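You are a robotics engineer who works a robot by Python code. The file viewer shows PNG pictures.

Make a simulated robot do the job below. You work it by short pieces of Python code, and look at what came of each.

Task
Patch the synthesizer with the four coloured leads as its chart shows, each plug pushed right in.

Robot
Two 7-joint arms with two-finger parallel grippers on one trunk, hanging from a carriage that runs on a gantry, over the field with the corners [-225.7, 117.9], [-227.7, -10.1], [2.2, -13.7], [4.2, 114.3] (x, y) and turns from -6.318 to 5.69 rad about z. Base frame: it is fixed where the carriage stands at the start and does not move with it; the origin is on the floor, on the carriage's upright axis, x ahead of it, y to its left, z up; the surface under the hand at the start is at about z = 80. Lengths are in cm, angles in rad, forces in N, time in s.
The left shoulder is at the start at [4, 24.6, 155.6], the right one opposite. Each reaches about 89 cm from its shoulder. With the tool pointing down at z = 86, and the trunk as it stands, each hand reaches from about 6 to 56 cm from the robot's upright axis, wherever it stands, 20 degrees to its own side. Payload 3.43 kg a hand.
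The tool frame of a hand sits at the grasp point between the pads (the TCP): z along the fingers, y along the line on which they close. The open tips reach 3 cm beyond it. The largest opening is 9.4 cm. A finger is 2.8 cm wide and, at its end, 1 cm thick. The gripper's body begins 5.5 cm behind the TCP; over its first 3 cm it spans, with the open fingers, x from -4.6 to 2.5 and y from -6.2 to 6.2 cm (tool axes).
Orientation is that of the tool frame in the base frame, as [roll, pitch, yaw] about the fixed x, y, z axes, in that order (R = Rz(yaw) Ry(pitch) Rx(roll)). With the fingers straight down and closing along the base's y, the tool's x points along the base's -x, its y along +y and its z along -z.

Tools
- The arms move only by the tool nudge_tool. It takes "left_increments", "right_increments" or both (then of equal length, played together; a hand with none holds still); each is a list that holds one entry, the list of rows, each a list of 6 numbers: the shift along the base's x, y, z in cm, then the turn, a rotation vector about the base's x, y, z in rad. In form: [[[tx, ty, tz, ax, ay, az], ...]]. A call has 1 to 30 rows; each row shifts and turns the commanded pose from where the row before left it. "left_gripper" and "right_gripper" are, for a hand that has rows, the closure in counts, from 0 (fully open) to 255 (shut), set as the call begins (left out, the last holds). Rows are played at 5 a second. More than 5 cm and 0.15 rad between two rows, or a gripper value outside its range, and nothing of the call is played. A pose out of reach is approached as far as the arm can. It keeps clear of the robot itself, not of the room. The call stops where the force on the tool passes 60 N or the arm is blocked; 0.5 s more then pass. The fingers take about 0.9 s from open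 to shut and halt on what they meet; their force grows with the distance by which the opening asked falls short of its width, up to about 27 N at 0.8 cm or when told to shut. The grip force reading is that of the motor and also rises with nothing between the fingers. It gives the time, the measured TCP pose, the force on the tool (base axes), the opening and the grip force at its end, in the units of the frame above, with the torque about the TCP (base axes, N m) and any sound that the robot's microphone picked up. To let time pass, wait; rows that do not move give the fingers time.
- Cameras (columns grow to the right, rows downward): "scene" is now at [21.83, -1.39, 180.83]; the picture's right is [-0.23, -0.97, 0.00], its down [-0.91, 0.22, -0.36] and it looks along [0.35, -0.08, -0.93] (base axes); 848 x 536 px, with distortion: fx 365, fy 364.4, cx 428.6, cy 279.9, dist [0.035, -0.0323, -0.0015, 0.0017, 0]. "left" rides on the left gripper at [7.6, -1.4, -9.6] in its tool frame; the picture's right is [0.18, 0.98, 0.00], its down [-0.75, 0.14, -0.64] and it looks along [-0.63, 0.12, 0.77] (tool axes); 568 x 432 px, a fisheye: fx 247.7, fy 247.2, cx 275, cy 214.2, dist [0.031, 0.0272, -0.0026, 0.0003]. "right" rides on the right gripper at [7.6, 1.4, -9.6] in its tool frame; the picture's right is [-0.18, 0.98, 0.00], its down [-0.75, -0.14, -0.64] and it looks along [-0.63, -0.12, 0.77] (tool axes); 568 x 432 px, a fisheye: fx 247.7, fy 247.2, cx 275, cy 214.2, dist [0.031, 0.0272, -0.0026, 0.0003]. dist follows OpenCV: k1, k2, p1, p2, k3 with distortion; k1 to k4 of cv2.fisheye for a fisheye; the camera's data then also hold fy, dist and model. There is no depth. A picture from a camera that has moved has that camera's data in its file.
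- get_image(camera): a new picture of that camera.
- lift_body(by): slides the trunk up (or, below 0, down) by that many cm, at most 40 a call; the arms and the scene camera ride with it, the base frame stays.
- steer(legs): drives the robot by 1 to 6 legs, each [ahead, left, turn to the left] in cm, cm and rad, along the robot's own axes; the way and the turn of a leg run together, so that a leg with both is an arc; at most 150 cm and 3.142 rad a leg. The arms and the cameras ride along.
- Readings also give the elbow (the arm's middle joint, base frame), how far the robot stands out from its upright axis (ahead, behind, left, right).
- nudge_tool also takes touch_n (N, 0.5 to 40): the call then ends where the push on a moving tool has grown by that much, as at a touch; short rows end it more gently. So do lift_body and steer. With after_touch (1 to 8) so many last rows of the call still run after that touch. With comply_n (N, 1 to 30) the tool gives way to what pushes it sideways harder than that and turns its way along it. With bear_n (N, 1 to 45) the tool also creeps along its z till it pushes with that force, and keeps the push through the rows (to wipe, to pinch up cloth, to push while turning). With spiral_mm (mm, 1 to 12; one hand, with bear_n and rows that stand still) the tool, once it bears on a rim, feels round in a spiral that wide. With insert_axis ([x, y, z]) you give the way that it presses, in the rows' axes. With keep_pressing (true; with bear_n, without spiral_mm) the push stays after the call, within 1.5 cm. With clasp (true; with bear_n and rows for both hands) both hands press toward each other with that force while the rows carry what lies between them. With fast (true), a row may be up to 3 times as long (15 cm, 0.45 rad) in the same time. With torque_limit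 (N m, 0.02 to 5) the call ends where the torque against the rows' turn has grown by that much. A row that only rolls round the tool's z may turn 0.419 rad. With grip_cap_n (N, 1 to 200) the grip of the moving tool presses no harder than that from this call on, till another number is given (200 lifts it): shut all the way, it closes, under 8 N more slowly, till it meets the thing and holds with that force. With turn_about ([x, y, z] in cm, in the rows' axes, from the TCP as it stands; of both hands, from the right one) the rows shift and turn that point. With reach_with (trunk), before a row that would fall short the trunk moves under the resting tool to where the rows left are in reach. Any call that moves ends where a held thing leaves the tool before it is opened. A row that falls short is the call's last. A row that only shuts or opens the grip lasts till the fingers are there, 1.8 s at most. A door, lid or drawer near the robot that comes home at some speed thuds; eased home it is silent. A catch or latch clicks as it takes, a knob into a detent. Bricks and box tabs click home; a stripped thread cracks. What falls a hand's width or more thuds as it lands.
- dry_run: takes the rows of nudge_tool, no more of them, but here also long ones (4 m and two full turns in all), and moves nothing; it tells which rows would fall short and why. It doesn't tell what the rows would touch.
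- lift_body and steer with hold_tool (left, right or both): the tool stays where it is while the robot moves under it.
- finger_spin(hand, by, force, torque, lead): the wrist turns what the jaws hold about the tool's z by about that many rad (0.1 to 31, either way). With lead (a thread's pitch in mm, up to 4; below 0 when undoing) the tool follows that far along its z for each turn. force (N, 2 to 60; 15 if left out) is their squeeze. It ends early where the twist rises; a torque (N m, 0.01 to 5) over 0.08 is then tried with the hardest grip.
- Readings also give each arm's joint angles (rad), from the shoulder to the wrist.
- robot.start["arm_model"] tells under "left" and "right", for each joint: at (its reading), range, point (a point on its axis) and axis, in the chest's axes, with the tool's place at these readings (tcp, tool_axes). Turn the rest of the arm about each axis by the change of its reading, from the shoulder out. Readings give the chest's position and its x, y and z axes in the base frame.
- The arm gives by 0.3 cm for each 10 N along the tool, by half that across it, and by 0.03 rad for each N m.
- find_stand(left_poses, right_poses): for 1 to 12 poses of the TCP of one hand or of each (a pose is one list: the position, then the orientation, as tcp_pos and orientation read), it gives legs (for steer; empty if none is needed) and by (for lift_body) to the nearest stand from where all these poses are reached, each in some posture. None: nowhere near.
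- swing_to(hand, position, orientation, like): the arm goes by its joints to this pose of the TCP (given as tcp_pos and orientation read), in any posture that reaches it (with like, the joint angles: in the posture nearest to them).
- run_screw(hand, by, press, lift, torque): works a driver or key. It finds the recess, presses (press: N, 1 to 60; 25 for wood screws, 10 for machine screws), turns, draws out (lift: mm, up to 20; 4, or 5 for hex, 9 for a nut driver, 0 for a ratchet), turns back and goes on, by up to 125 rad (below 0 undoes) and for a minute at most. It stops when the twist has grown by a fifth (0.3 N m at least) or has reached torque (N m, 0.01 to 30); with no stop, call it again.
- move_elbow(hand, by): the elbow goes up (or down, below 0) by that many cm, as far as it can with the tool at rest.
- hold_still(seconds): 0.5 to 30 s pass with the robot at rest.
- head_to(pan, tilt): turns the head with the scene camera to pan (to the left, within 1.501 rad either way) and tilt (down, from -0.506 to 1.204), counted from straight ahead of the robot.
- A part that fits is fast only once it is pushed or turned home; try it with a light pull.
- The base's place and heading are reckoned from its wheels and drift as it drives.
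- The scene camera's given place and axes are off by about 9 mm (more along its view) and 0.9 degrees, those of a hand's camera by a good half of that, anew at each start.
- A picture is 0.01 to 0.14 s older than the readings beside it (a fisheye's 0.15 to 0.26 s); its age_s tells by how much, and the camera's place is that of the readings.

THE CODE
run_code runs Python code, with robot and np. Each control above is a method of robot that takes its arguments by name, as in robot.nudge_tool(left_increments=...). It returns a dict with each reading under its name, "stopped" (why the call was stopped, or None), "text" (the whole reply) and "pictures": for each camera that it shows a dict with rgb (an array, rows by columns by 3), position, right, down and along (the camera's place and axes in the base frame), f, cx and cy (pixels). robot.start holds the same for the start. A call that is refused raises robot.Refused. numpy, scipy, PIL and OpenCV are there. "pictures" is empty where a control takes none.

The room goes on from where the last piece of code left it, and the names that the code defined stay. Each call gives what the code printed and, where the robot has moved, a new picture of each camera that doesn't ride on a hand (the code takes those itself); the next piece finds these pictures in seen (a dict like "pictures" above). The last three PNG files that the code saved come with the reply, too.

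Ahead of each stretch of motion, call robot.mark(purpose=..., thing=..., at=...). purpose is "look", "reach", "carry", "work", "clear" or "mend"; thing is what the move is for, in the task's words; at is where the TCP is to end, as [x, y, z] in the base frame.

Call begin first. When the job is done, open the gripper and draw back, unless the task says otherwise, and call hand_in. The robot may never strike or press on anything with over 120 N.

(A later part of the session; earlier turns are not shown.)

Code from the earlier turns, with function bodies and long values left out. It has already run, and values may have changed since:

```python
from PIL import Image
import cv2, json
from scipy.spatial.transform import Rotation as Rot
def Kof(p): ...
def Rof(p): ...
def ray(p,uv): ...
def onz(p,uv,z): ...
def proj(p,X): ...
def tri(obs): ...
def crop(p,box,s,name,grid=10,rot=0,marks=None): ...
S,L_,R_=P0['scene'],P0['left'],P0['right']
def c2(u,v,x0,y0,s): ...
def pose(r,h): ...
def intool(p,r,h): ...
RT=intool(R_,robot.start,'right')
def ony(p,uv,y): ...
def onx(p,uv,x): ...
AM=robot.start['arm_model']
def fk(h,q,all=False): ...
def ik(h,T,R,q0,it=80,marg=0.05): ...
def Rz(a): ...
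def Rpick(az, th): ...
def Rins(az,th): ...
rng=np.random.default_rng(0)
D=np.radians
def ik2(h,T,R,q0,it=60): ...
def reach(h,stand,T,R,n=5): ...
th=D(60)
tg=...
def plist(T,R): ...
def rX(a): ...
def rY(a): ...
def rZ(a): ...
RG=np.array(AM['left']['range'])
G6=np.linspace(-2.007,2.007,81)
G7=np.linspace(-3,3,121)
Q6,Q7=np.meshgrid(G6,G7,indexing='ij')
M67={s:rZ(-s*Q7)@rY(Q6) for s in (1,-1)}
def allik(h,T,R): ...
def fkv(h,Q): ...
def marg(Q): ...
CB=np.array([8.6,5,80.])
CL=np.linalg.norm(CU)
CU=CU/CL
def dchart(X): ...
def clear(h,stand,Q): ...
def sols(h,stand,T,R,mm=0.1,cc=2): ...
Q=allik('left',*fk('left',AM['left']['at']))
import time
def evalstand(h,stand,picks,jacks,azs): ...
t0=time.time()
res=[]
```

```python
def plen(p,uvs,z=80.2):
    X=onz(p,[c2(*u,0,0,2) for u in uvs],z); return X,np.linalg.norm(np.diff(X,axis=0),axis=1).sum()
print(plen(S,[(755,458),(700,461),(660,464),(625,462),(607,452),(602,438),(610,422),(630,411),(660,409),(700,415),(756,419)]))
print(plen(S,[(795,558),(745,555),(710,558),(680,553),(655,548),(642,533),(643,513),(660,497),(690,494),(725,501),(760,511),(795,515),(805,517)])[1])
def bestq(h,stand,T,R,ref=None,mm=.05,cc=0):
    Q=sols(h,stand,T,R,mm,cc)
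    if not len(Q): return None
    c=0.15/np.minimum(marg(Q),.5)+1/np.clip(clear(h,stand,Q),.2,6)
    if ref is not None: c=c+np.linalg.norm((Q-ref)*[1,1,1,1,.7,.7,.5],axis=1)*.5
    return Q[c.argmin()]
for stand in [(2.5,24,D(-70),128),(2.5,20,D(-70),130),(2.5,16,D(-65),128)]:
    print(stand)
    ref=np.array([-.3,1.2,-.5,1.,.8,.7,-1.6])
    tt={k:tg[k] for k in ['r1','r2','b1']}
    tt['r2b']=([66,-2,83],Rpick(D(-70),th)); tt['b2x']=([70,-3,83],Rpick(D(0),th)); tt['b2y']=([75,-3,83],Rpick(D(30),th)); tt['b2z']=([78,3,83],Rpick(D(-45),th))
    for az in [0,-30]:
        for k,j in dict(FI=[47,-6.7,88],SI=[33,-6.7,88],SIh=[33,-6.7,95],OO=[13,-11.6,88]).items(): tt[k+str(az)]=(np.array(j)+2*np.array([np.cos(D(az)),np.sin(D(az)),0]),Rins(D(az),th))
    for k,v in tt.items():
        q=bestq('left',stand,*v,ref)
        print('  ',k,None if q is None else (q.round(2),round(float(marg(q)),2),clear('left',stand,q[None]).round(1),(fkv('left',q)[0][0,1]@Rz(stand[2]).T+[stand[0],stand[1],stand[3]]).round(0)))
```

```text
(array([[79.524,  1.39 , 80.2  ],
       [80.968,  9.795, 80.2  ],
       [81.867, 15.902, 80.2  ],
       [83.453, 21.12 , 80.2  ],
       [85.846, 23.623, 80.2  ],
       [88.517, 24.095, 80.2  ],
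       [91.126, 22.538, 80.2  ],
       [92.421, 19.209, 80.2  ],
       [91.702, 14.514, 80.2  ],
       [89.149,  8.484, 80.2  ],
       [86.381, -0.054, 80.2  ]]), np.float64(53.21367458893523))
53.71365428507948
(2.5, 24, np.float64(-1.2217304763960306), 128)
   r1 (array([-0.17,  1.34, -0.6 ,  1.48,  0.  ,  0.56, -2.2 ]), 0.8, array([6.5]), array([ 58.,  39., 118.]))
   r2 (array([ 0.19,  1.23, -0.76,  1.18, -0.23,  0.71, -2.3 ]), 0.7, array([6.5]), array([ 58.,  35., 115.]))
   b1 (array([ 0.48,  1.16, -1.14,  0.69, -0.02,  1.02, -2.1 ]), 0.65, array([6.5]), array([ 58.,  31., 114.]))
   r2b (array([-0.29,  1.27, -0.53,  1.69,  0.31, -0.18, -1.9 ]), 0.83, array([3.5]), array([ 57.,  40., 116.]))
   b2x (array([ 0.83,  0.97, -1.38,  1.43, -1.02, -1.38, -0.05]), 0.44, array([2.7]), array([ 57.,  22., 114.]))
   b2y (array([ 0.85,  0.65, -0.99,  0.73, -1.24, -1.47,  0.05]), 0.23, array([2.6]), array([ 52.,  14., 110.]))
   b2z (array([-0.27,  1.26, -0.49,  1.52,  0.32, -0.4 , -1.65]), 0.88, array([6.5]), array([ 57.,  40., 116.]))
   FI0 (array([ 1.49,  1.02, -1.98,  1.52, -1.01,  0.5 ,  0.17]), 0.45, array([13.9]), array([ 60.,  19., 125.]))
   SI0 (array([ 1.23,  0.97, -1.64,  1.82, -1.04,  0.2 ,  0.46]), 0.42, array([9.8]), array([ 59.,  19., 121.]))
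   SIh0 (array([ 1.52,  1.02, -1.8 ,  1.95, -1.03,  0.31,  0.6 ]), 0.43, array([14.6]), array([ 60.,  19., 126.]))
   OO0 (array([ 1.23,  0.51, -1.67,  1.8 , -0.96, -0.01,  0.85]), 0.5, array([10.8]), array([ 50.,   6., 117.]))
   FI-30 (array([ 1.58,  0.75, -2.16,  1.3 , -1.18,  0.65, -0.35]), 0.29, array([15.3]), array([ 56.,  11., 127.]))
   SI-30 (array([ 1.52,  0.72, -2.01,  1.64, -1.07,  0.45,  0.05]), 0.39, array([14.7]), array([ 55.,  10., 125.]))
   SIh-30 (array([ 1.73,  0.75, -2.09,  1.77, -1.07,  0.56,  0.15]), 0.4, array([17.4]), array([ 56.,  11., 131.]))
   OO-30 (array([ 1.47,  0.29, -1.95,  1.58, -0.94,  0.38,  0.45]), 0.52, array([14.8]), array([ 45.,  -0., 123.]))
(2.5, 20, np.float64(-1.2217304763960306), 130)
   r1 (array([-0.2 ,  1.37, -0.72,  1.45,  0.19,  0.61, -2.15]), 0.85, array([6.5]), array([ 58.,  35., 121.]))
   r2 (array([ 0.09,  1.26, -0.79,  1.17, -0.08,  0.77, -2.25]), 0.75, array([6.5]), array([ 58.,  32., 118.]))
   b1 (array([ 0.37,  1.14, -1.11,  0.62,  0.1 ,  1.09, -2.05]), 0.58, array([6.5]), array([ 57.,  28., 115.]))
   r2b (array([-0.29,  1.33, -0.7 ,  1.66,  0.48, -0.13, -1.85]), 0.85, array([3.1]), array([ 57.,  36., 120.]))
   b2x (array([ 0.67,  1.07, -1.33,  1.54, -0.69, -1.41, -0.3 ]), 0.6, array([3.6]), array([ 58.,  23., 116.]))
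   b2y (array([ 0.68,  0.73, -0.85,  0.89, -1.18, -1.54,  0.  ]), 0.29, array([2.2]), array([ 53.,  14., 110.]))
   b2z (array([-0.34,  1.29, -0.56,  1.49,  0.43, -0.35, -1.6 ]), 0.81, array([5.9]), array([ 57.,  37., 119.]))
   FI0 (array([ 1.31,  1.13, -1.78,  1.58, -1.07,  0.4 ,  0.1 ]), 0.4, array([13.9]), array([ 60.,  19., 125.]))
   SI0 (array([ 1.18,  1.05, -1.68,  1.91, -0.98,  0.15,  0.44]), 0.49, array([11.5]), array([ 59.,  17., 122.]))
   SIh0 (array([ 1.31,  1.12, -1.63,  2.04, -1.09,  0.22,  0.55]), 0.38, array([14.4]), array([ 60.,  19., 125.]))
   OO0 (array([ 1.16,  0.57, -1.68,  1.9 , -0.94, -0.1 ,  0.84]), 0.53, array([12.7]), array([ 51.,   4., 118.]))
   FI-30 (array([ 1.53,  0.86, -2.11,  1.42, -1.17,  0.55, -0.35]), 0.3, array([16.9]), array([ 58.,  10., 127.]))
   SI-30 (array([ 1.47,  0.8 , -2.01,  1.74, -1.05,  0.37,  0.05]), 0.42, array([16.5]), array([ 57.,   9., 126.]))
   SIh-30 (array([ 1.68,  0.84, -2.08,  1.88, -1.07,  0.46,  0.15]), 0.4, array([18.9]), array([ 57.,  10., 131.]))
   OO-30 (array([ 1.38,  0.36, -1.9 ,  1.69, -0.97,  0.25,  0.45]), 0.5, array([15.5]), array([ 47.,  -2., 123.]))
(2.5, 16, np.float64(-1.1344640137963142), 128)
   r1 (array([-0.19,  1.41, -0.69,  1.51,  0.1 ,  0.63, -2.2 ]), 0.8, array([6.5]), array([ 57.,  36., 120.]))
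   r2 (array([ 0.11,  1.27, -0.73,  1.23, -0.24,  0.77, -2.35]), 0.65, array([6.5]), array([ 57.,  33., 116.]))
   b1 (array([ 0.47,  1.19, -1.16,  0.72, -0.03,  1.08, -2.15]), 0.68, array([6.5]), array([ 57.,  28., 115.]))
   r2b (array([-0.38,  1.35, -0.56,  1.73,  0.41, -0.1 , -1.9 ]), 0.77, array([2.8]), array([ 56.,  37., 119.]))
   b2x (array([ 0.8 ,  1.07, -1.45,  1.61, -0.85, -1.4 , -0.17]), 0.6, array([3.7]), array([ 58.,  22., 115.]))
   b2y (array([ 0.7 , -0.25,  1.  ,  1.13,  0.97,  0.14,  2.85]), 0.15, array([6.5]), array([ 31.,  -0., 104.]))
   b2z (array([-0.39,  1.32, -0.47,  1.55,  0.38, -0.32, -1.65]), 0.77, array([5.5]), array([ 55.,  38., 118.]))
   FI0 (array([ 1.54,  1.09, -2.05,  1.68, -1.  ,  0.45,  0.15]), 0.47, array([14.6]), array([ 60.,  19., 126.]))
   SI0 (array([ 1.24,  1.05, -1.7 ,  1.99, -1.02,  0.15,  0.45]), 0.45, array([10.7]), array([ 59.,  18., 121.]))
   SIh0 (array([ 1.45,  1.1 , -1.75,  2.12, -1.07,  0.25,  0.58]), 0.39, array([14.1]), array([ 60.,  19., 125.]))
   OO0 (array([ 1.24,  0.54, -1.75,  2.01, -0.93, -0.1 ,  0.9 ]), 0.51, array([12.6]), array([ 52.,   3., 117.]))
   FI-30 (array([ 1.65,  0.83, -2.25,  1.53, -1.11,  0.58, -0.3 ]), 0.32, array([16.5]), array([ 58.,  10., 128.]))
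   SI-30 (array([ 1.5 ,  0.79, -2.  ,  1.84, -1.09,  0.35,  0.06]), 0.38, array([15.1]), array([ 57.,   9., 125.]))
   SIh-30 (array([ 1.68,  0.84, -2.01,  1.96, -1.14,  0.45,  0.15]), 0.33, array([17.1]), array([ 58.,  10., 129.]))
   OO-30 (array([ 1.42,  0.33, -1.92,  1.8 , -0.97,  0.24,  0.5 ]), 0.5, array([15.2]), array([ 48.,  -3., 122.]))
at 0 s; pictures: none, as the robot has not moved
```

```python
from scipy.spatial.transform import Slerp, RotationSpline
from scipy.interpolate import PchipInterpolator
ST=(2.5,20,D(-70),130); ST0=(0,0,0,155.58)
def remap(T,R,a,b):
    Rc=Rz(b[2]-a[2]); return Rc@(np.array(T,float)-[a[0],a[1],a[3]])+[b[0],b[1],b[3]],Rc@R
def ang(A,B): return Rot.from_matrix(B@A.T).magnitude()
def path(way,dl=3.5,da=0.11,n=None,ease=True):
    Ts=np.array([w[0] for w in way],float); Rs=Rot.from_matrix([w[1] for w in way])
    seg=[max(np.linalg.norm(Ts[i+1]-Ts[i])/dl,ang(way[i][1],way[i+1][1])/da,1e-3) for i in range(len(way)-1)]
    s=np.r_[0,np.cumsum(seg)]
    fT=PchipInterpolator(s,Ts); fR=Slerp(s,Rs)
    N=n or max(1,int(np.ceil(s[-1]*(1.15 if ease else 1))))
    while True:
        u=np.linspace(0,1,N+1)
        if ease and N>3:
            v=np.minimum(1,np.minimum(np.arange(N)+1,N-np.arange(N))/2.5); u=np.r_[0,np.cumsum(v)]/v.sum()
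        u=np.clip(u*s[-1],0,s[-1]); T=fT(u); R=fR(u)
        rows=np.c_[np.diff(T,axis=0),(R[1:]*R[:-1].inv()).as_rotvec()]
        if n or (np.linalg.norm(rows[:,:3],axis=1).max()<4.95 and np.linalg.norm(rows[:,3:],axis=1).max()<.148): return rows
        N+=1
last=robot.start
for T,az,t in [((2,-27,100),-145,55),((2,-27,100),-155,55),((0,-24,100),-160,55),((0,-27,104),-150,55),((-3,-22,102),-160,55)]:
    R=Rins(D(az),D(90-t)); q=bestq('right',ST,T,R,np.array(AM['right']['at'])); print(T,az,q, None if q is None else marg(q))
    cam=dict(RT); cam['position']=T+R@RT['position']
    for k in ['right','down','along']: cam[k]=R@RT[k]
    print('  cam',cam['position'],proj(cam,[[2.5,20,110],[2.5,20,100],[13,-11.6,85],[33,-6.7,85],[47,-6.7,85]]).round(0).tolist())
```

```text
(2, -27, 100) -145 [ 1.224  0.999 -1.479  1.729 -0.945  0.645  0.55 ] 0.5206000785858496
  cam [ -8.816 -32.864  99.281] [[498.0, 223.0], [494.0, 170.0], [321.0, 75.0], [278.0, 123.0], [251.0, 141.0]]
(2, -27, 100) -155 [ 0.913  1.044 -1.105  1.824 -0.981  0.464  0.65 ] 0.4854437900930043
  cam [ -9.67  -30.897  99.281] [[541.0, 224.0], [538.0, 165.0], [346.0, 68.0], [309.0, 118.0], [285.0, 136.0]]
(0, -24, 100) -160 [ 0.591  1.11  -0.782  1.987 -0.993  0.351  0.703] 0.47321217803703164
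  cam [-11.965 -26.865  99.281] [[548.0, 228.0], [545.0, 165.0], [329.0, 70.0], [308.0, 119.0], [288.0, 136.0]]
(0, -27, 104) -150 [ 1.142  1.108 -1.283  1.846 -0.994  0.61   0.65 ] 0.4719162908713861
  cam [-11.285 -31.899 103.281] [[508.0, 202.0], [502.0, 147.0], [319.0, 53.0], [286.0, 106.0], [263.0, 126.0]]
(-3, -22, 102) -160 [ 0.473  1.232 -0.66   2.1   -0.963  0.401  0.737] 0.41309178431138793
  cam [-14.965 -24.865 101.281] [[527.0, 217.0], [522.0, 155.0], [303.0, 67.0], [292.0, 115.0], [276.0, 133.0]]
at 0 s; pictures: none, as the robot has not moved
```

```python
def toworld(h,stand,Q):
    p,R=fkv(h,Q); Rc=Rz(stand[2]); return p@Rc.T+[stand[0],stand[1],stand[3]],Rc@R
Tpre,Rpre=np.array([63,1,94.]),Rpick(D(-110),th)
qL=bestq('left',ST,Tpre,Rpre,np.array([-0.2,1.37,-0.72,1.45,0.19,0.61,-2.15])); print(qL)
qR=bestq('right',ST,(2,-27,102),Rins(D(-140),D(35)),np.array(AM['right']['at'])); print(qR)
def jpath(h,stand,q0,q1,n,lift=0):
    u=np.linspace(0,1,n+1); p,R=toworld(h,stand,np.array(q0)+(q1-np.array(q0))*u[:,None]); T=p[:,4].copy(); T[:,2]+=lift*np.sin(np.pi*u)
    return list(zip(T,R))
TL,RL=pose(last,'left'); TR,RR=pose(last,'right')
qup,_=ik('left',np.array(AM['left']['tcp'])+[0,0,8],RL,AM['left']['at'])
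wl=[(TL,RL)]+jpath('left',ST0,qup,qL,8); wr=jpath('right',ST0,AM['right']['at'],qR,8); wr[0]=(TR,RR)
print(np.array([w[0] for w in wl])); print(np.array([w[0] for w in wr]))
rl=path(wl,n=30,ease=False); rr=path(wr,n=30)
print(np.linalg.norm(rl[:,3:],axis=1).max(),np.linalg.norm(rl[:,:3],axis=1).max(),np.linalg.norm(rr[:,3:],axis=1).max())
r=robot.dry_run(left_increments=[rl.tolist()],right_increments=[rr.tolist()]); print(r)
```

```text
[-0.239  1.752 -0.875  1.713  0.539  0.532 -1.85 ]
[ 1.327  0.968 -1.544  1.703 -1.006  0.724  0.5  ]
[[ 33.58   20.21  107.03 ]
 [ 33.54   20.16  114.426]
 [ 37.824  23.175 111.868]
 [ 41.302  26.467 110.187]
 [ 43.801  29.997 109.383]
 [ 45.191  33.726 109.467]
 [ 45.38   37.627 110.46 ]
 [ 44.318  41.692 112.401]
 [ 42.01   45.933 115.381]
 [ 38.546  50.35  119.58 ]]
[[ 53.88   -7.99  107.51 ]
 [ 63.313  -8.132 114.447]
 [ 68.724  -5.879 121.769]
 [ 69.849  -2.773 127.112]
 [ 67.564  -0.709 129.345]
 [ 63.059  -1.164 128.94 ]
 [ 57.269  -4.559 127.452]
 [ 50.76  -10.159 126.615]
 [ 43.989 -16.538 127.581]]
0.13374222893211754 5.613520395572841 0.10133614703224929
{'stopped': None, 'text': "left hand would fall short: row 1, 2, 3 (row 1: the arm would meet the robot's body; short by 2.8 cm and 0.0 rad; another posture of the arm reaches the last pose; with reach_with the robot looks for a place from which the rows are in reach)", 'left hand would fall short': "row 1, 2, 3 (row 1: the arm would meet the robot's body; short by 2.8 cm and 0.0 rad; another posture of the arm reaches the last pose; with reach_with the robot looks for a place from which the rows are in reach)", 'pictures': {}}
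at 0 s; pictures: scene
```

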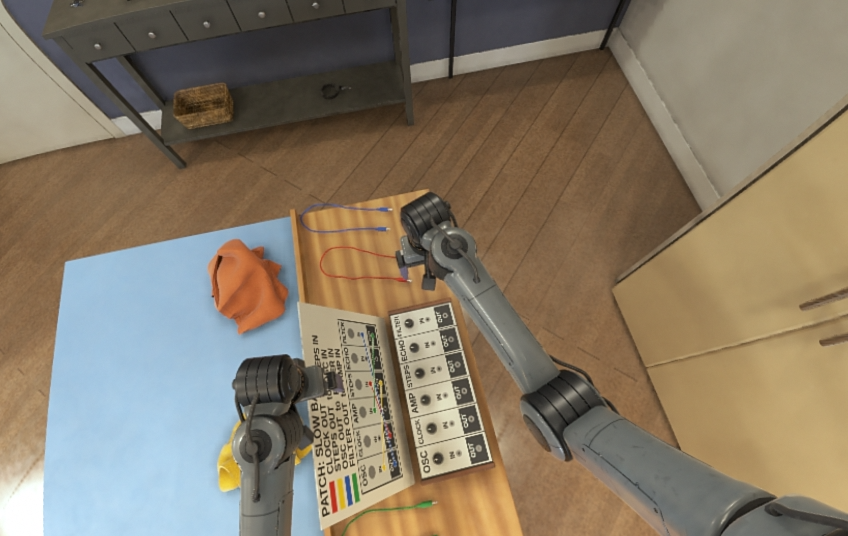

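```python
R1=Rot.from_rotvec([0,-.3,0]).as_matrix()@RL
qup,_=ik('left',np.array(AM['left']['tcp'])+[4,0,6],R1,AM['left']['at']); print(qup)
wl=[(TL,RL)]+jpath('left',ST0,qup,qL,8)
for i in range(1,len(wl)): wl[i][0][2]=np.interp(i,[1,2,9],[113,115.5,119.6])
wr=[(TR,RR),(np.array([57,-9,121.]),wr[4][1]),wr[-1]]
print(np.array([w[0] for w in wl]))
rl=path(wl,n=30,ease=False); rr=path(wr,n=30)
print(np.linalg.norm(rl[:,3:],axis=1).max(),np.linalg.norm(rl[:,:3],axis=1).max(),np.linalg.norm(rr[:,3:],axis=1).max())
r=robot.dry_run(left_increments=[rl.tolist()],right_increments=[rr.tolist()]); print(r['text'])
```

```text
[-0.274  0.129 -0.197  2.198  0.027 -1.612  0.209]
[[ 33.58   20.21  107.03 ]
 [ 37.625  20.148 113.   ]
 [ 40.704  22.755 115.5  ]
 [ 42.995  25.698 116.086]
 [ 44.446  29.019 116.671]
 [ 45.025  32.721 117.257]
 [ 44.715  36.773 117.843]
 [ 43.512  41.116 118.429]
 [ 41.438  45.677 119.014]
 [ 38.546  50.35  119.6  ]]
0.1333458395866686 3.8298969050702425 0.0944661473698784
every row is in reach
at 0 s; pictures: scene
```

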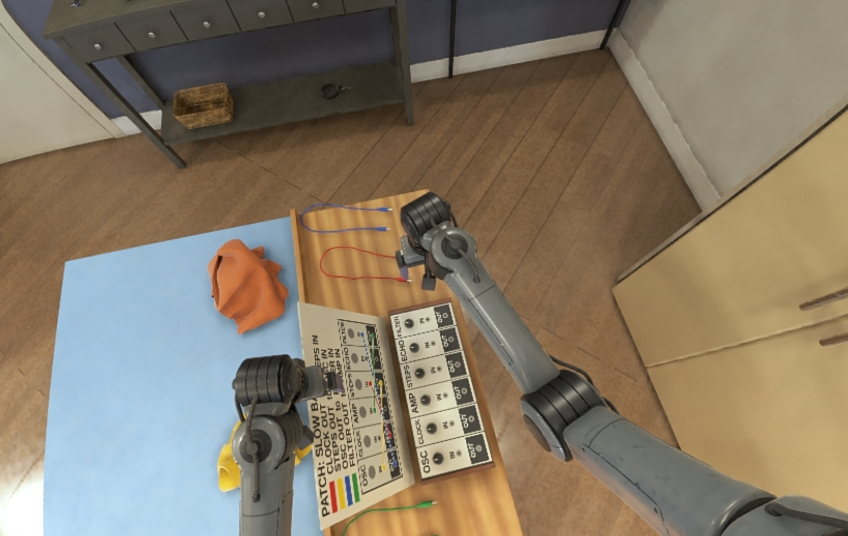

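```python
LOG=[]
def snap(c,save=None,s=2):
    p=robot.get_image(camera=c)['pictures'][c]; p['r']={k:v for k,v in last.items() if k!='pictures'}; p['cam']=c; p['id']=len(LOG); LOG.append(p)
    if save:
        im=Image.fromarray(p['rgb']); im.resize((im.width*s,im.height*s),Image.LANCZOS).save(save)
    return p
robot.mark(purpose='reach',thing='red lead',at=[38.5,50.4,119.6])
last=robot.nudge_tool(left_increments=[rl.tolist()],right_increments=[rr.tolist()]); print(last['text'])
pr=snap('right','a.png'); pl=snap('left','b.png'); ps=snap('scene')
```

```text
time_s: 6.7
left_tcp_pos: [38.62, 50.25, 119.54]
left_orientation: [-3.135, -1.047, -0.709]
left_wrist_force: [-0.4, 0.3, 0.2]
left_wrist_torque: [0.0, -0.01, -0.02]
left_opening: 9.41
left_grasp_force: 0.0
left_joint angles: [-0.51, 1.796, -0.686, 1.698, 0.654, 0.508, -1.794]
left_elbow: [8.72, 57.98, 159.35]
right_tcp_pos: [43.64, -16.78, 127.6]
right_orientation: [3.136, 0.961, -1.229]
right_wrist_force: [0.3, 0.7, -0.3]
right_wrist_torque: [0.02, 0.0, 0.0]
right_opening: 9.44
right_grasp_force: 0.1
right_joint angles: [0.894, 0.848, -0.873, 1.627, -1.459, 0.501, 0.33]
right_elbow: [23.98, -48.2, 141.94]
left joints allow a turn about the tool's z of: [1.396, -4.887]
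right joints allow a turn about the tool's z of: [2.618, -3.491]
trunk travel left (down, up): [-70.9, 7.2]
robot x, y, heading: [-0.27, 0.14, 0.003]
stands out: [55.2, 9.4, 66.8, 56.8]
chest position: [-0.02, -0.05, 155.57]
chest axes: [[1.0, 0.0, 0.0001], [0.0, 1.0, 0.0001], [-0.0001, -0.0001, 1.0]]
head pan, tilt: [-0.234, 1.206]
at 7 s; pictures: scene, a.png, b.png
```

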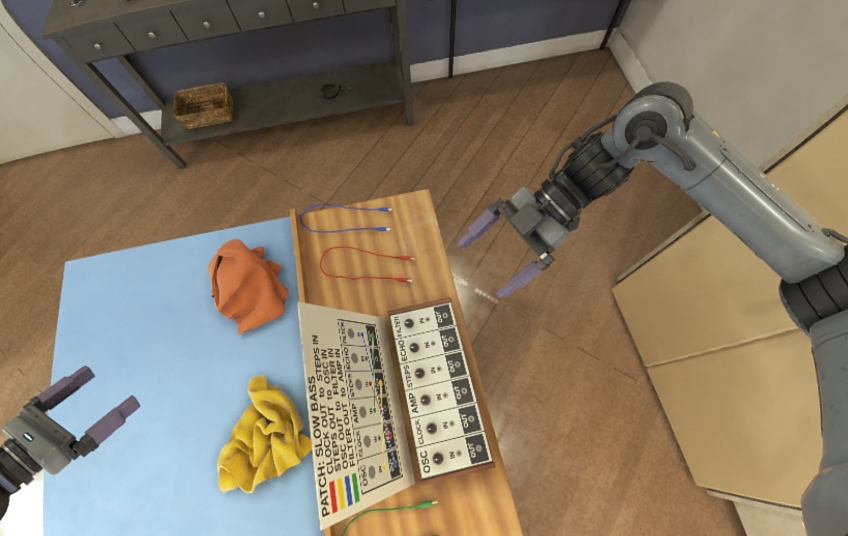

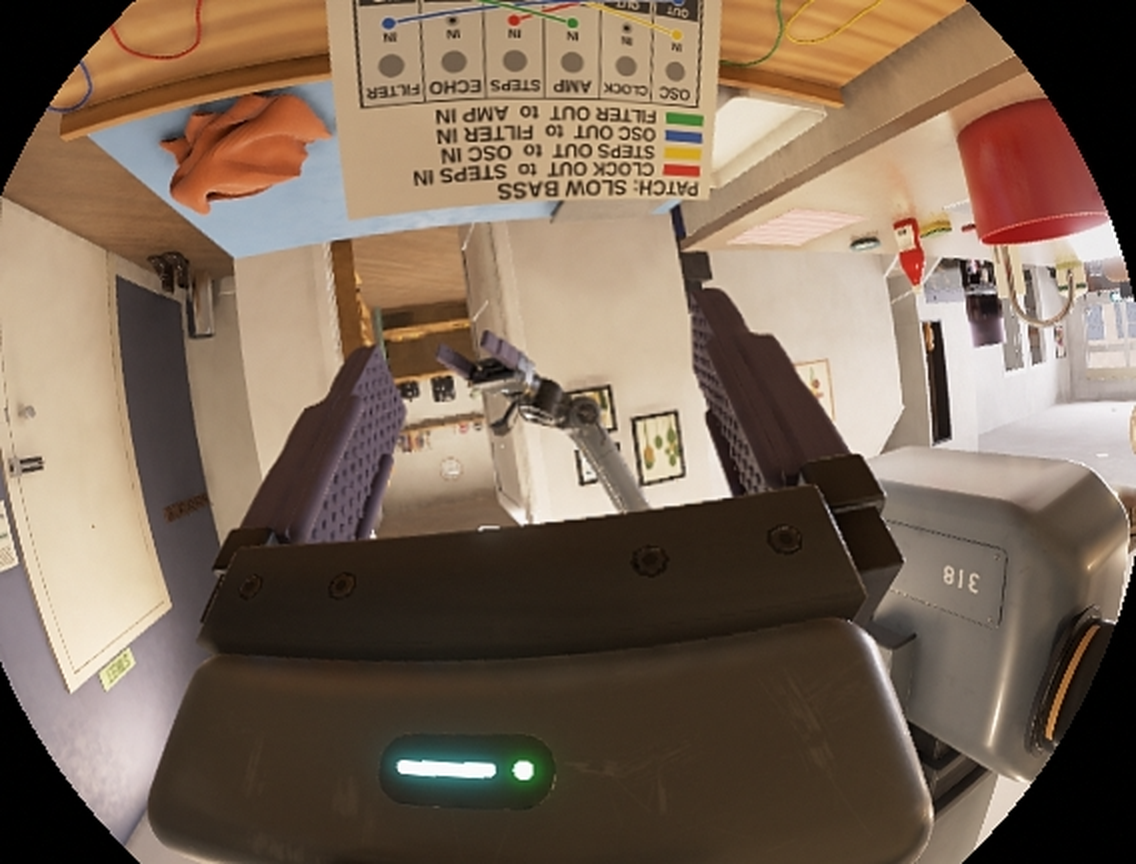

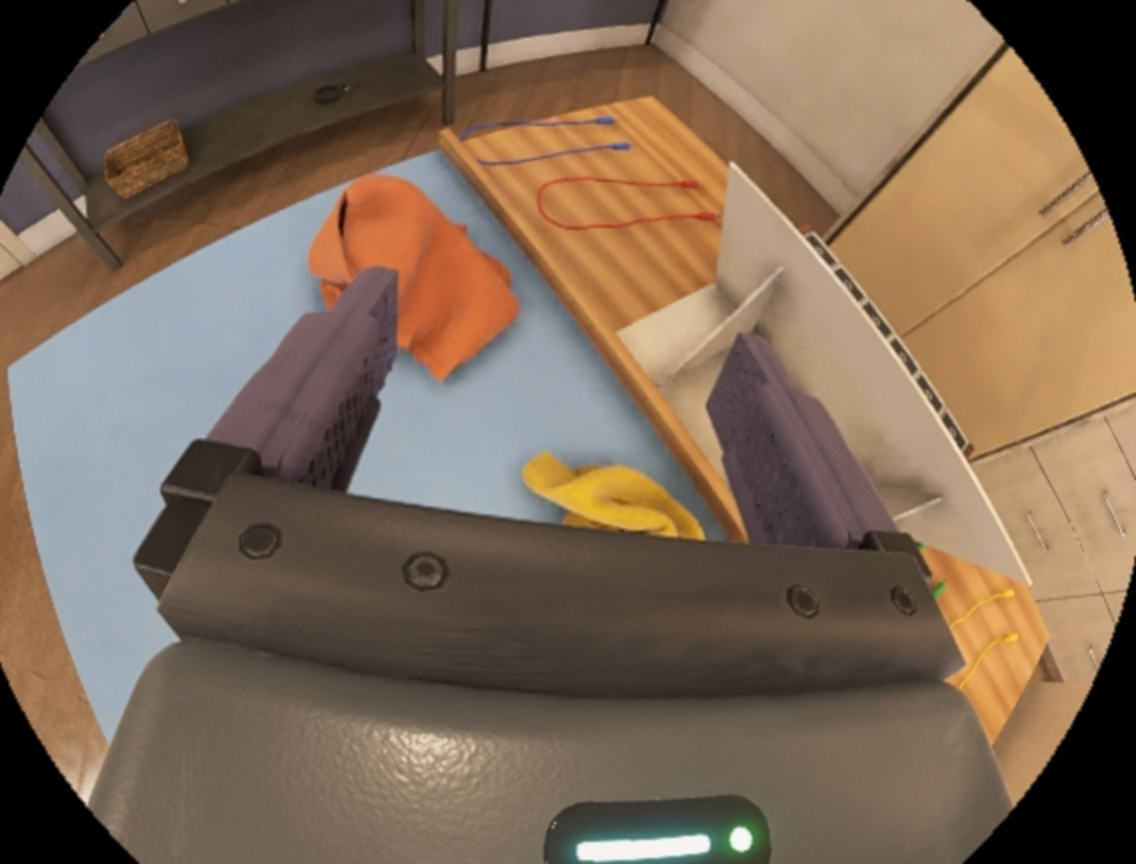

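```python
h2=lambda u,v:c2(u,v,0,0,2)
print(pr['position'])
for uv in [(915,447),(1085,463),(880,462),(1130,500)]:
    print('trunk',uv,ray(pr,h2(*uv)),onx(pr,h2(*uv),10),onx(pr,h2(*uv),-8))
print('chart TR',tri([(pr,h2(350,218)),(pl,h2(733,162)),(S,h2(597,604))]))
print('chart TL',tri([(pr,h2(709,199)),(pl,h2(1030,583)),(S,h2(645,1058))]))
print('ledge R',tri([(pr,h2(62,138)),(pl,h2(445,130)),(S,h2(585,420))]))
print('table corner',tri([(pl,h2(654,97)),(S,h2(858,378))]))
print('table FL',onz(pl,h2(1050,637),80),'ledge L',onz(pr,h2(843,105),84))
print('yellow',onz(pl,h2(1014,592),80.5),onz(pl,h2(1018,637),80.5))
for z in [75,80,85,90]: print('pot',z,onz(pr,h2(958,135),z),onz(pr,h2(1030,100),z),'counter edge',onz(pr,h2(1015,55),z),onz(pr,h2(690,238),z))
for x in [-45,-55,-65,-75]: print('pot top',onx(pr,h2(980,243),x),onx(pr,h2(1060,240),x))
print('red1 barrel front',tri([(pl,h2(716,215)),(R_,c2(604,672,190,0,5))]),tri([(pl,h2(698,184)),(R_,c2(553,858,190,0,5))]),tri([(pl,h2(629,146)),(R_,c2(712,1086,190,0,5))]))
crop(pr,(340,0,568,200),6,'a.png',grid=0,rot=180)
crop(ps,(440,80,700,310),5,'b.png',grid=0)
crop(ps,(0,350,160,536),6,'c.png',grid=0)
```

```text
[ 46.62 -28.96 126.84]
trunk (915, 447) [-0.796  0.574  0.192] [ 10.     -2.547 135.672] [ -8.     10.436 140.014]
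trunk (1085, 463) [-0.925  0.306  0.225] [ 10.    -16.863 135.737] [ -8.    -10.917 140.11 ]
trunk (880, 462) [-0.751  0.624  0.215] [ 10.      1.478 137.334] [ -8.     16.439 142.492]
trunk (1130, 500) [-0.933  0.23   0.278] [ 10.    -19.935 137.757] [ -8.    -15.498 143.123]
chart TR (array([ 51.896,  19.854, 106.777]), [0.56, 0.77, 1.0])
chart TL (array([  9.898,  20.738, 106.596]), [1.03, 0.38, 0.91])
ledge R (array([90.893, 25.296, 84.093]), [0.35, 0.96, 1.02])
table corner (array([ 90.17 , -17.409,  80.906]), [0.46, 0.46])
table FL [-30.703 -15.497  80.   ] ledge L [-27.004  26.31   84.   ]
yellow [-16.306 -11.342  80.5  ] [-22.18   -6.924  80.5  ]
pot 75 [-87.407  36.629  75.   ] [-85.955  14.665  75.   ] counter edge [-61.385   6.371  75.   ] [-60.122 138.502  75.   ]
pot 80 [-74.48   30.303  80.   ] [-73.168  10.458  80.   ] counter edge [-50.968   2.963  80.   ] [-49.826 122.35   80.   ]
pot 85 [-61.553  23.977  85.   ] [-60.381   6.25   85.   ] counter edge [-40.551  -0.445  85.   ] [-39.531 106.198  85.   ]
pot 90 [-48.626  17.651  90.   ] [-47.594   2.042  90.   ] counter edge [-30.134  -3.852  90.   ] [-29.236  90.047  90.   ]
pot top [-45.     16.804 111.319] [-45.      2.269 114.001]
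pot top [-55.     21.799 109.625] [-55.      5.677 112.6  ]
pot top [-65.     26.794 107.931] [-65.      9.086 111.198]
pot top [-75.     31.789 106.237] [-75.     12.494 109.797]
red1 barrel front (array([61.152, -4.018, 81.744]), [0.33, 0.33]) (array([67.663, -6.442, 81.497]), [0.37, 0.37]) (array([79.413, -1.485, 81.095]), [0.53, 0.53])
at 7 s; pictures: a.png, b.png, c.png
```

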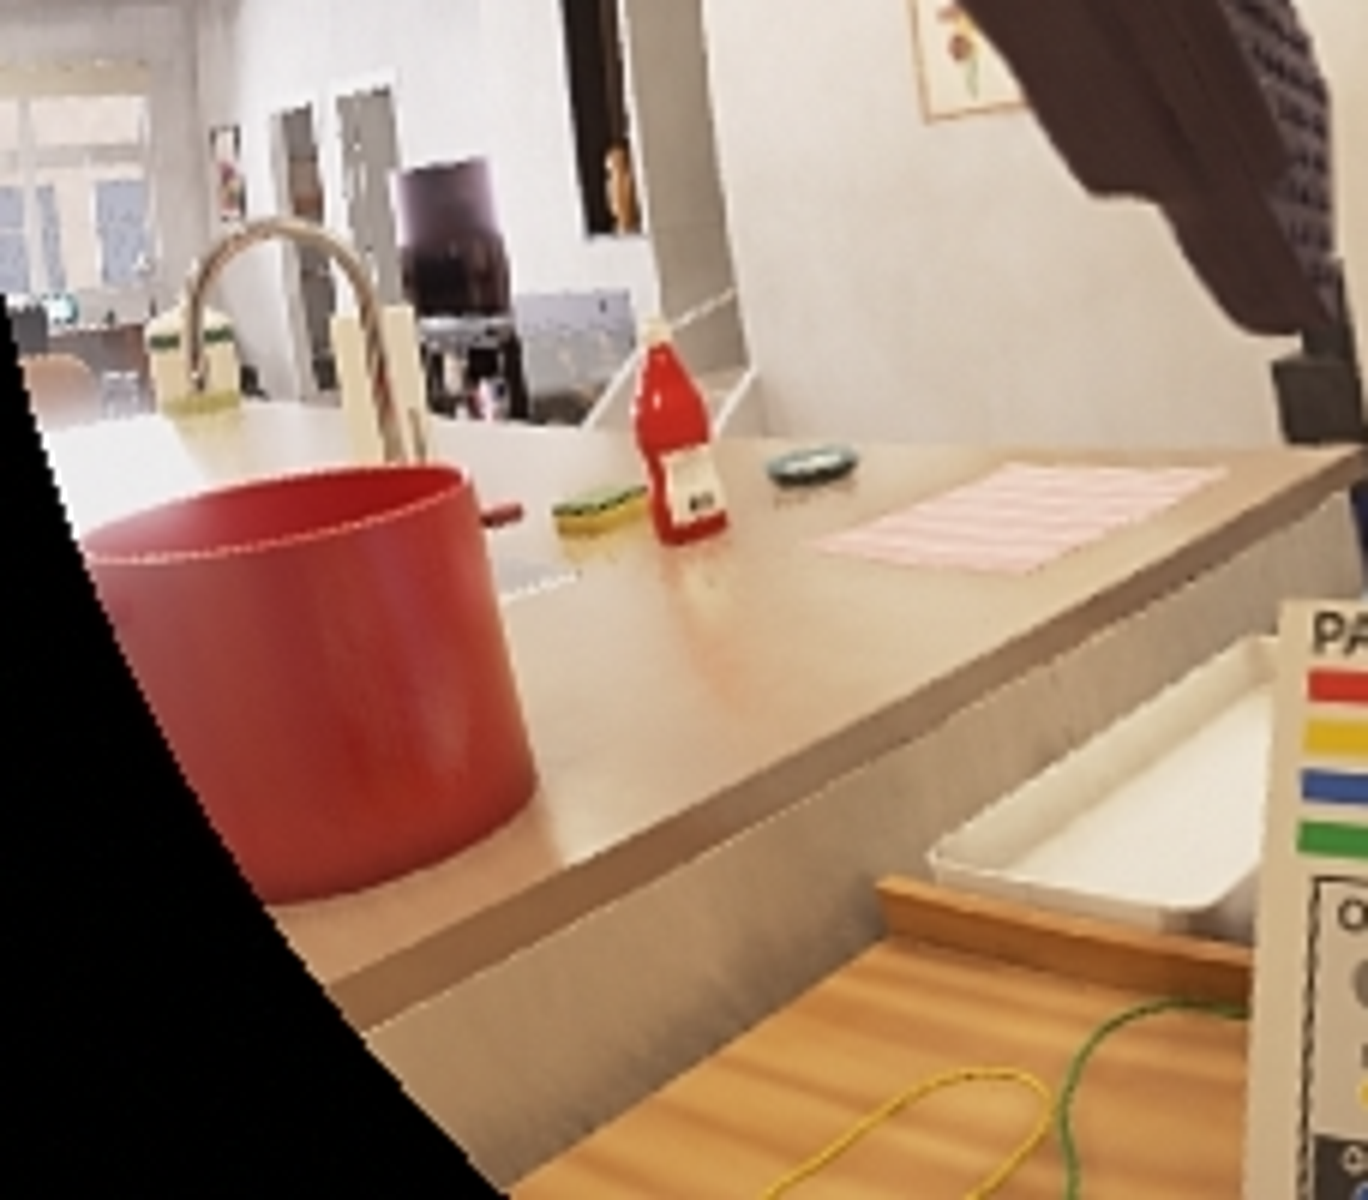

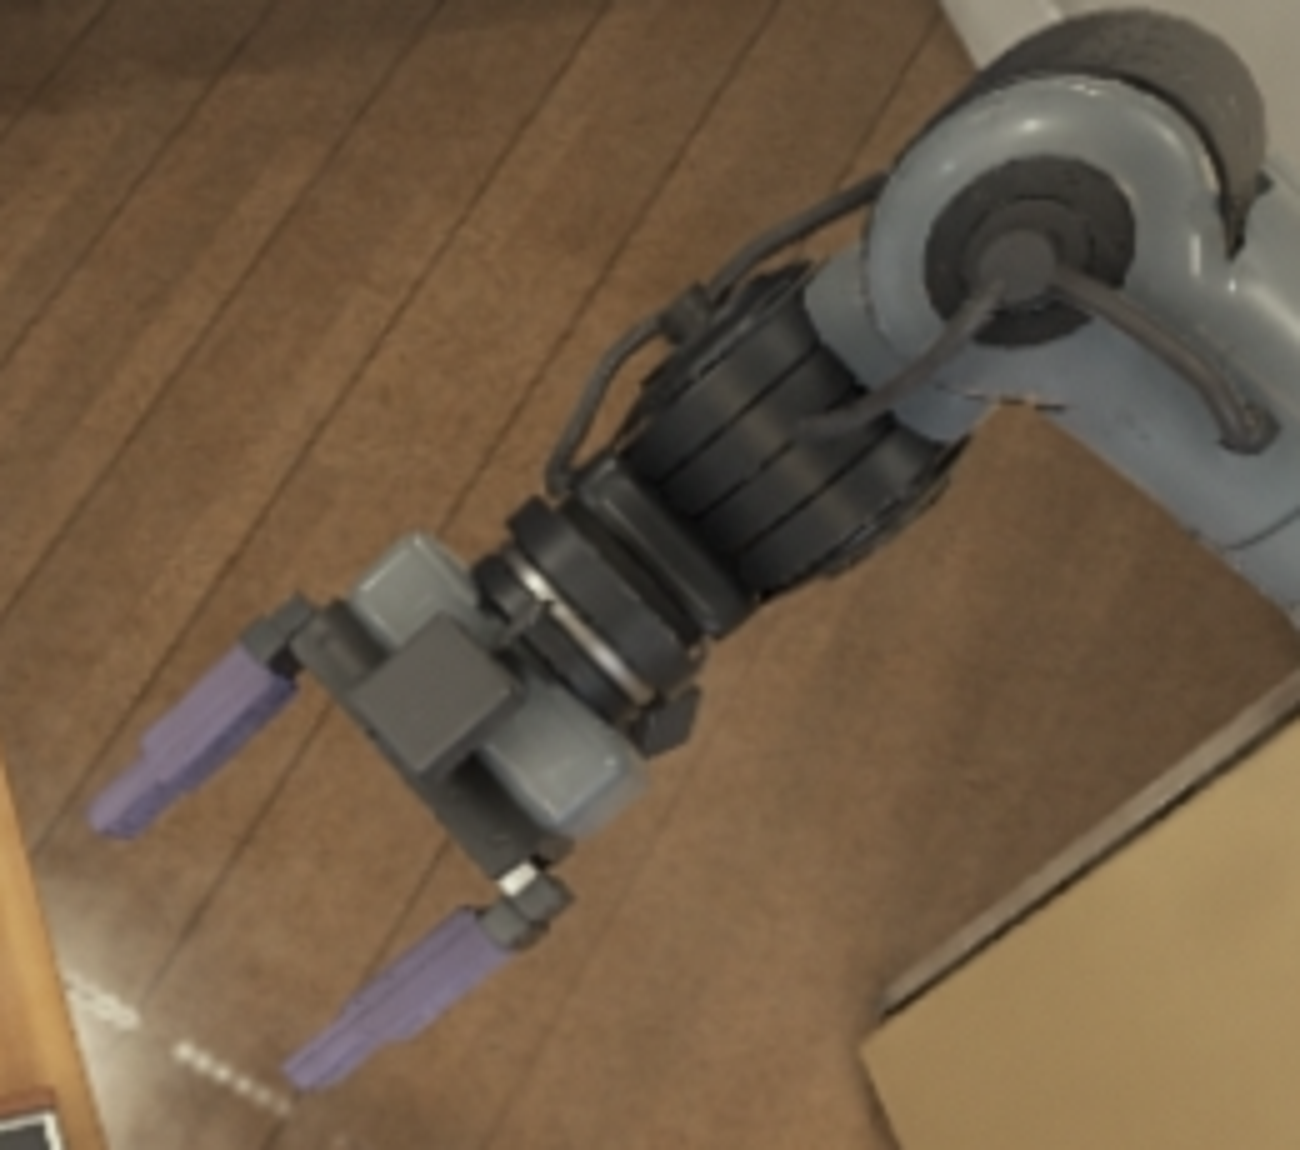

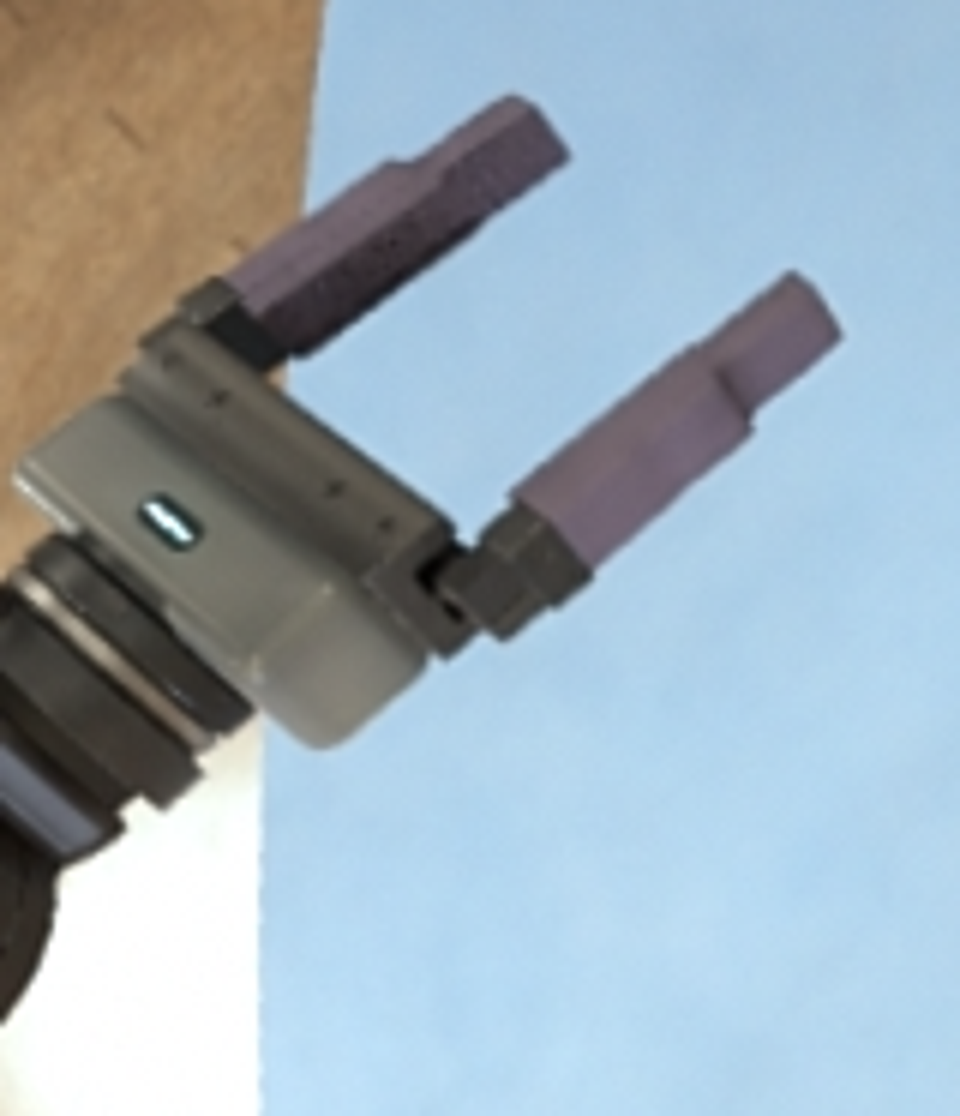

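```python
CB=np.array([9.3,5,80.]); CU=np.array([0,15.5,26.8]); CL=np.linalg.norm(CU); CU=CU/CL
def legto(x,y,hd):
    x0,y0,h0=last['robot x, y, heading']; d=Rz(-h0)[:2,:2]@[x-x0,y-y0]; t=hd-h0
    V=np.eye(2) if abs(t)<1e-4 else np.array([[np.sin(t),-(1-np.cos(t))],[1-np.cos(t),np.sin(t)]])/t
    a=np.linalg.solve(V,d); return [float(a[0]),float(a[1]),float(t)]
leg=legto(2.2,20,D(-71)); print(leg)
robot.mark(purpose='reach',thing='red lead',at=[63,1,119.6])
last=robot.steer(legs=[leg]); print(last['text'])
robot.mark(purpose='look',thing='synthesizer and leads',at=last['left_tcp_pos'])
last=robot.head_to(pan=1.0,tilt=1.204)
pr=snap('right','a.png'); pl=snap('left','b.png'); ps=snap('scene')
```

```text
[-10.134607434134187, 18.802703293457906, -1.2421837689159738]
time_s: 10.2
left_tcp_pos: [61.73, -1.41, 119.45]
left_orientation: [-3.14, -1.048, -1.96]
left_wrist_force: [-0.4, 0.6, 0.3]
left_wrist_torque: [-0.01, -0.01, 0.03]
left_opening: 9.41
left_grasp_force: 0.1
left_joint angles: [-0.51, 1.796, -0.686, 1.698, 0.654, 0.508, -1.792]
left_elbow: [59.82, 29.07, 159.28]
right_tcp_pos: [-0.3, -27.05, 127.72]
right_orientation: [3.138, 0.963, -2.482]
right_wrist_force: [-0.7, -0.1, 0.9]
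right_wrist_torque: [-0.01, 0.0, 0.01]
right_opening: 9.44
right_grasp_force: 0.1
right_joint angles: [0.894, 0.848, -0.871, 1.625, -1.459, 0.501, 0.33]
right_elbow: [-36.52, -18.31, 142.08]
trunk travel left (down, up): [-70.8, 7.3]
robot x, y, heading: [2.42, 19.83, -1.255]
stands out: [55.2, 9.4, 66.8, 56.8]
chest position: [2.22, 19.69, 155.48]
chest axes: [[0.3108, -0.9505, 0.0], [0.9505, 0.3108, -0.0001], [0.0001, 0.0001, 1.0]]
head pan, tilt: [-0.234, 1.206]
at 12 s; pictures: scene, a.png, b.png
```

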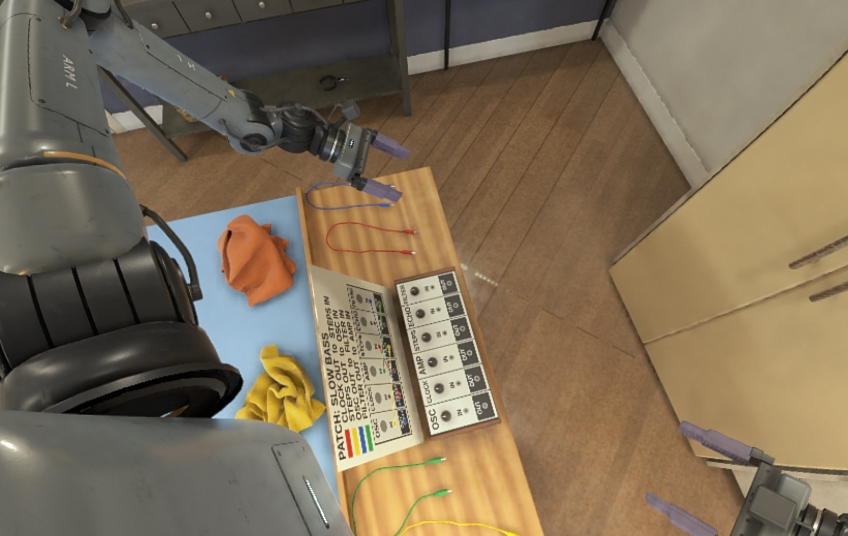

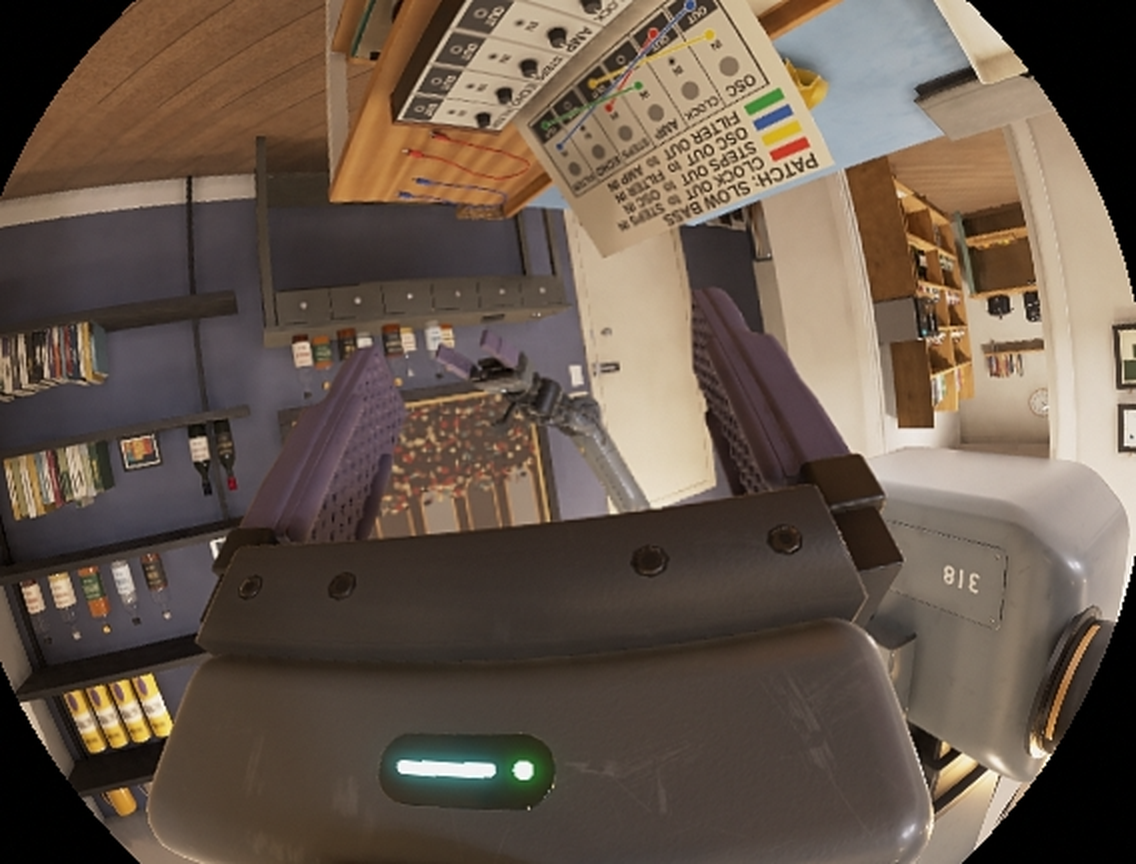

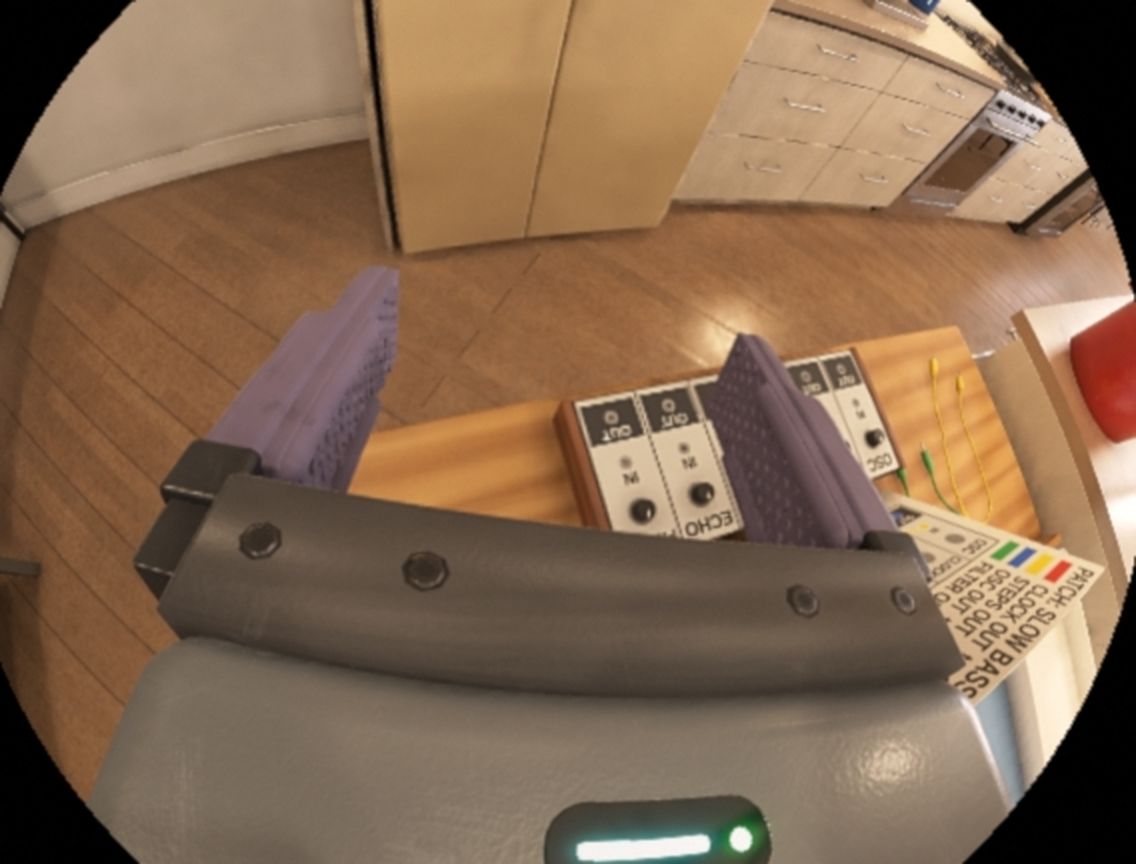

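```python
for z in [85,90,95]: print(z,'counter corner',onz(pl,h2(1013,318),z),onz(pl,h2(1120,500),z),'pot base',onz(pl,h2(1071,350),z),onz(pl,h2(1118,441),z))
robot.mark(purpose='reach',thing='red lead',at=[61.7,-1.4,96])
last=robot.lift_body(by=-23.5); print(last['text'])
pr=snap('right','a.png'); pl=snap('left','b.png'); ps=snap('scene')
```

```text
85 counter corner [-45.698 -12.475  85.   ] [-60.939  32.065  85.   ] pot base [-68.838  -2.068  85.   ] [-73.415  21.622  85.   ]
90 counter corner [-33.642 -10.879  90.   ] [-47.225  28.816  90.   ] pot base [-54.265  -1.603  90.   ] [-58.344  19.509  90.   ]
95 counter corner [-21.586  -9.282  95.   ] [-33.511  25.567  95.   ] pot base [-39.691  -1.139  95.   ] [-43.273  17.396  95.   ]
time_s: 15.5
left_tcp_pos: [61.99, -1.33, 96.03]
left_orientation: [-3.138, -1.048, -1.962]
left_wrist_force: [-0.2, -0.3, -0.8]
left_wrist_torque: [0.04, -0.01, 0.01]
left_opening: 9.41
left_grasp_force: 0.0
left_joint angles: [-0.515, 1.796, -0.684, 1.696, 0.656, 0.506, -1.794]
left_elbow: [59.86, 29.45, 135.9]
right_tcp_pos: [-0.23, -27.06, 103.96]
right_orientation: [3.138, 0.963, -2.482]
right_wrist_force: [0.7, 0.0, -0.6]
right_wrist_torque: [0.0, -0.01, 0.03]
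right_opening: 9.44
right_grasp_force: 0.1
right_joint angles: [0.892, 0.848, -0.873, 1.625, -1.457, 0.499, 0.328]
right_elbow: [-36.34, -18.24, 118.64]
trunk travel left (down, up): [-47.3, 30.8]
robot x, y, heading: [2.42, 19.84, -1.255]
stands out: [55.2, 9.4, 66.8, 56.8]
chest position: [2.09, 19.7, 132.21]
chest axes: [[0.3106, -0.9505, -0.0001], [0.9505, 0.3106, 0.0], [0.0, -0.0001, 1.0]]
head pan, tilt: [1.0, 1.201]
at 16 s; pictures: scene, a.png, b.png
```

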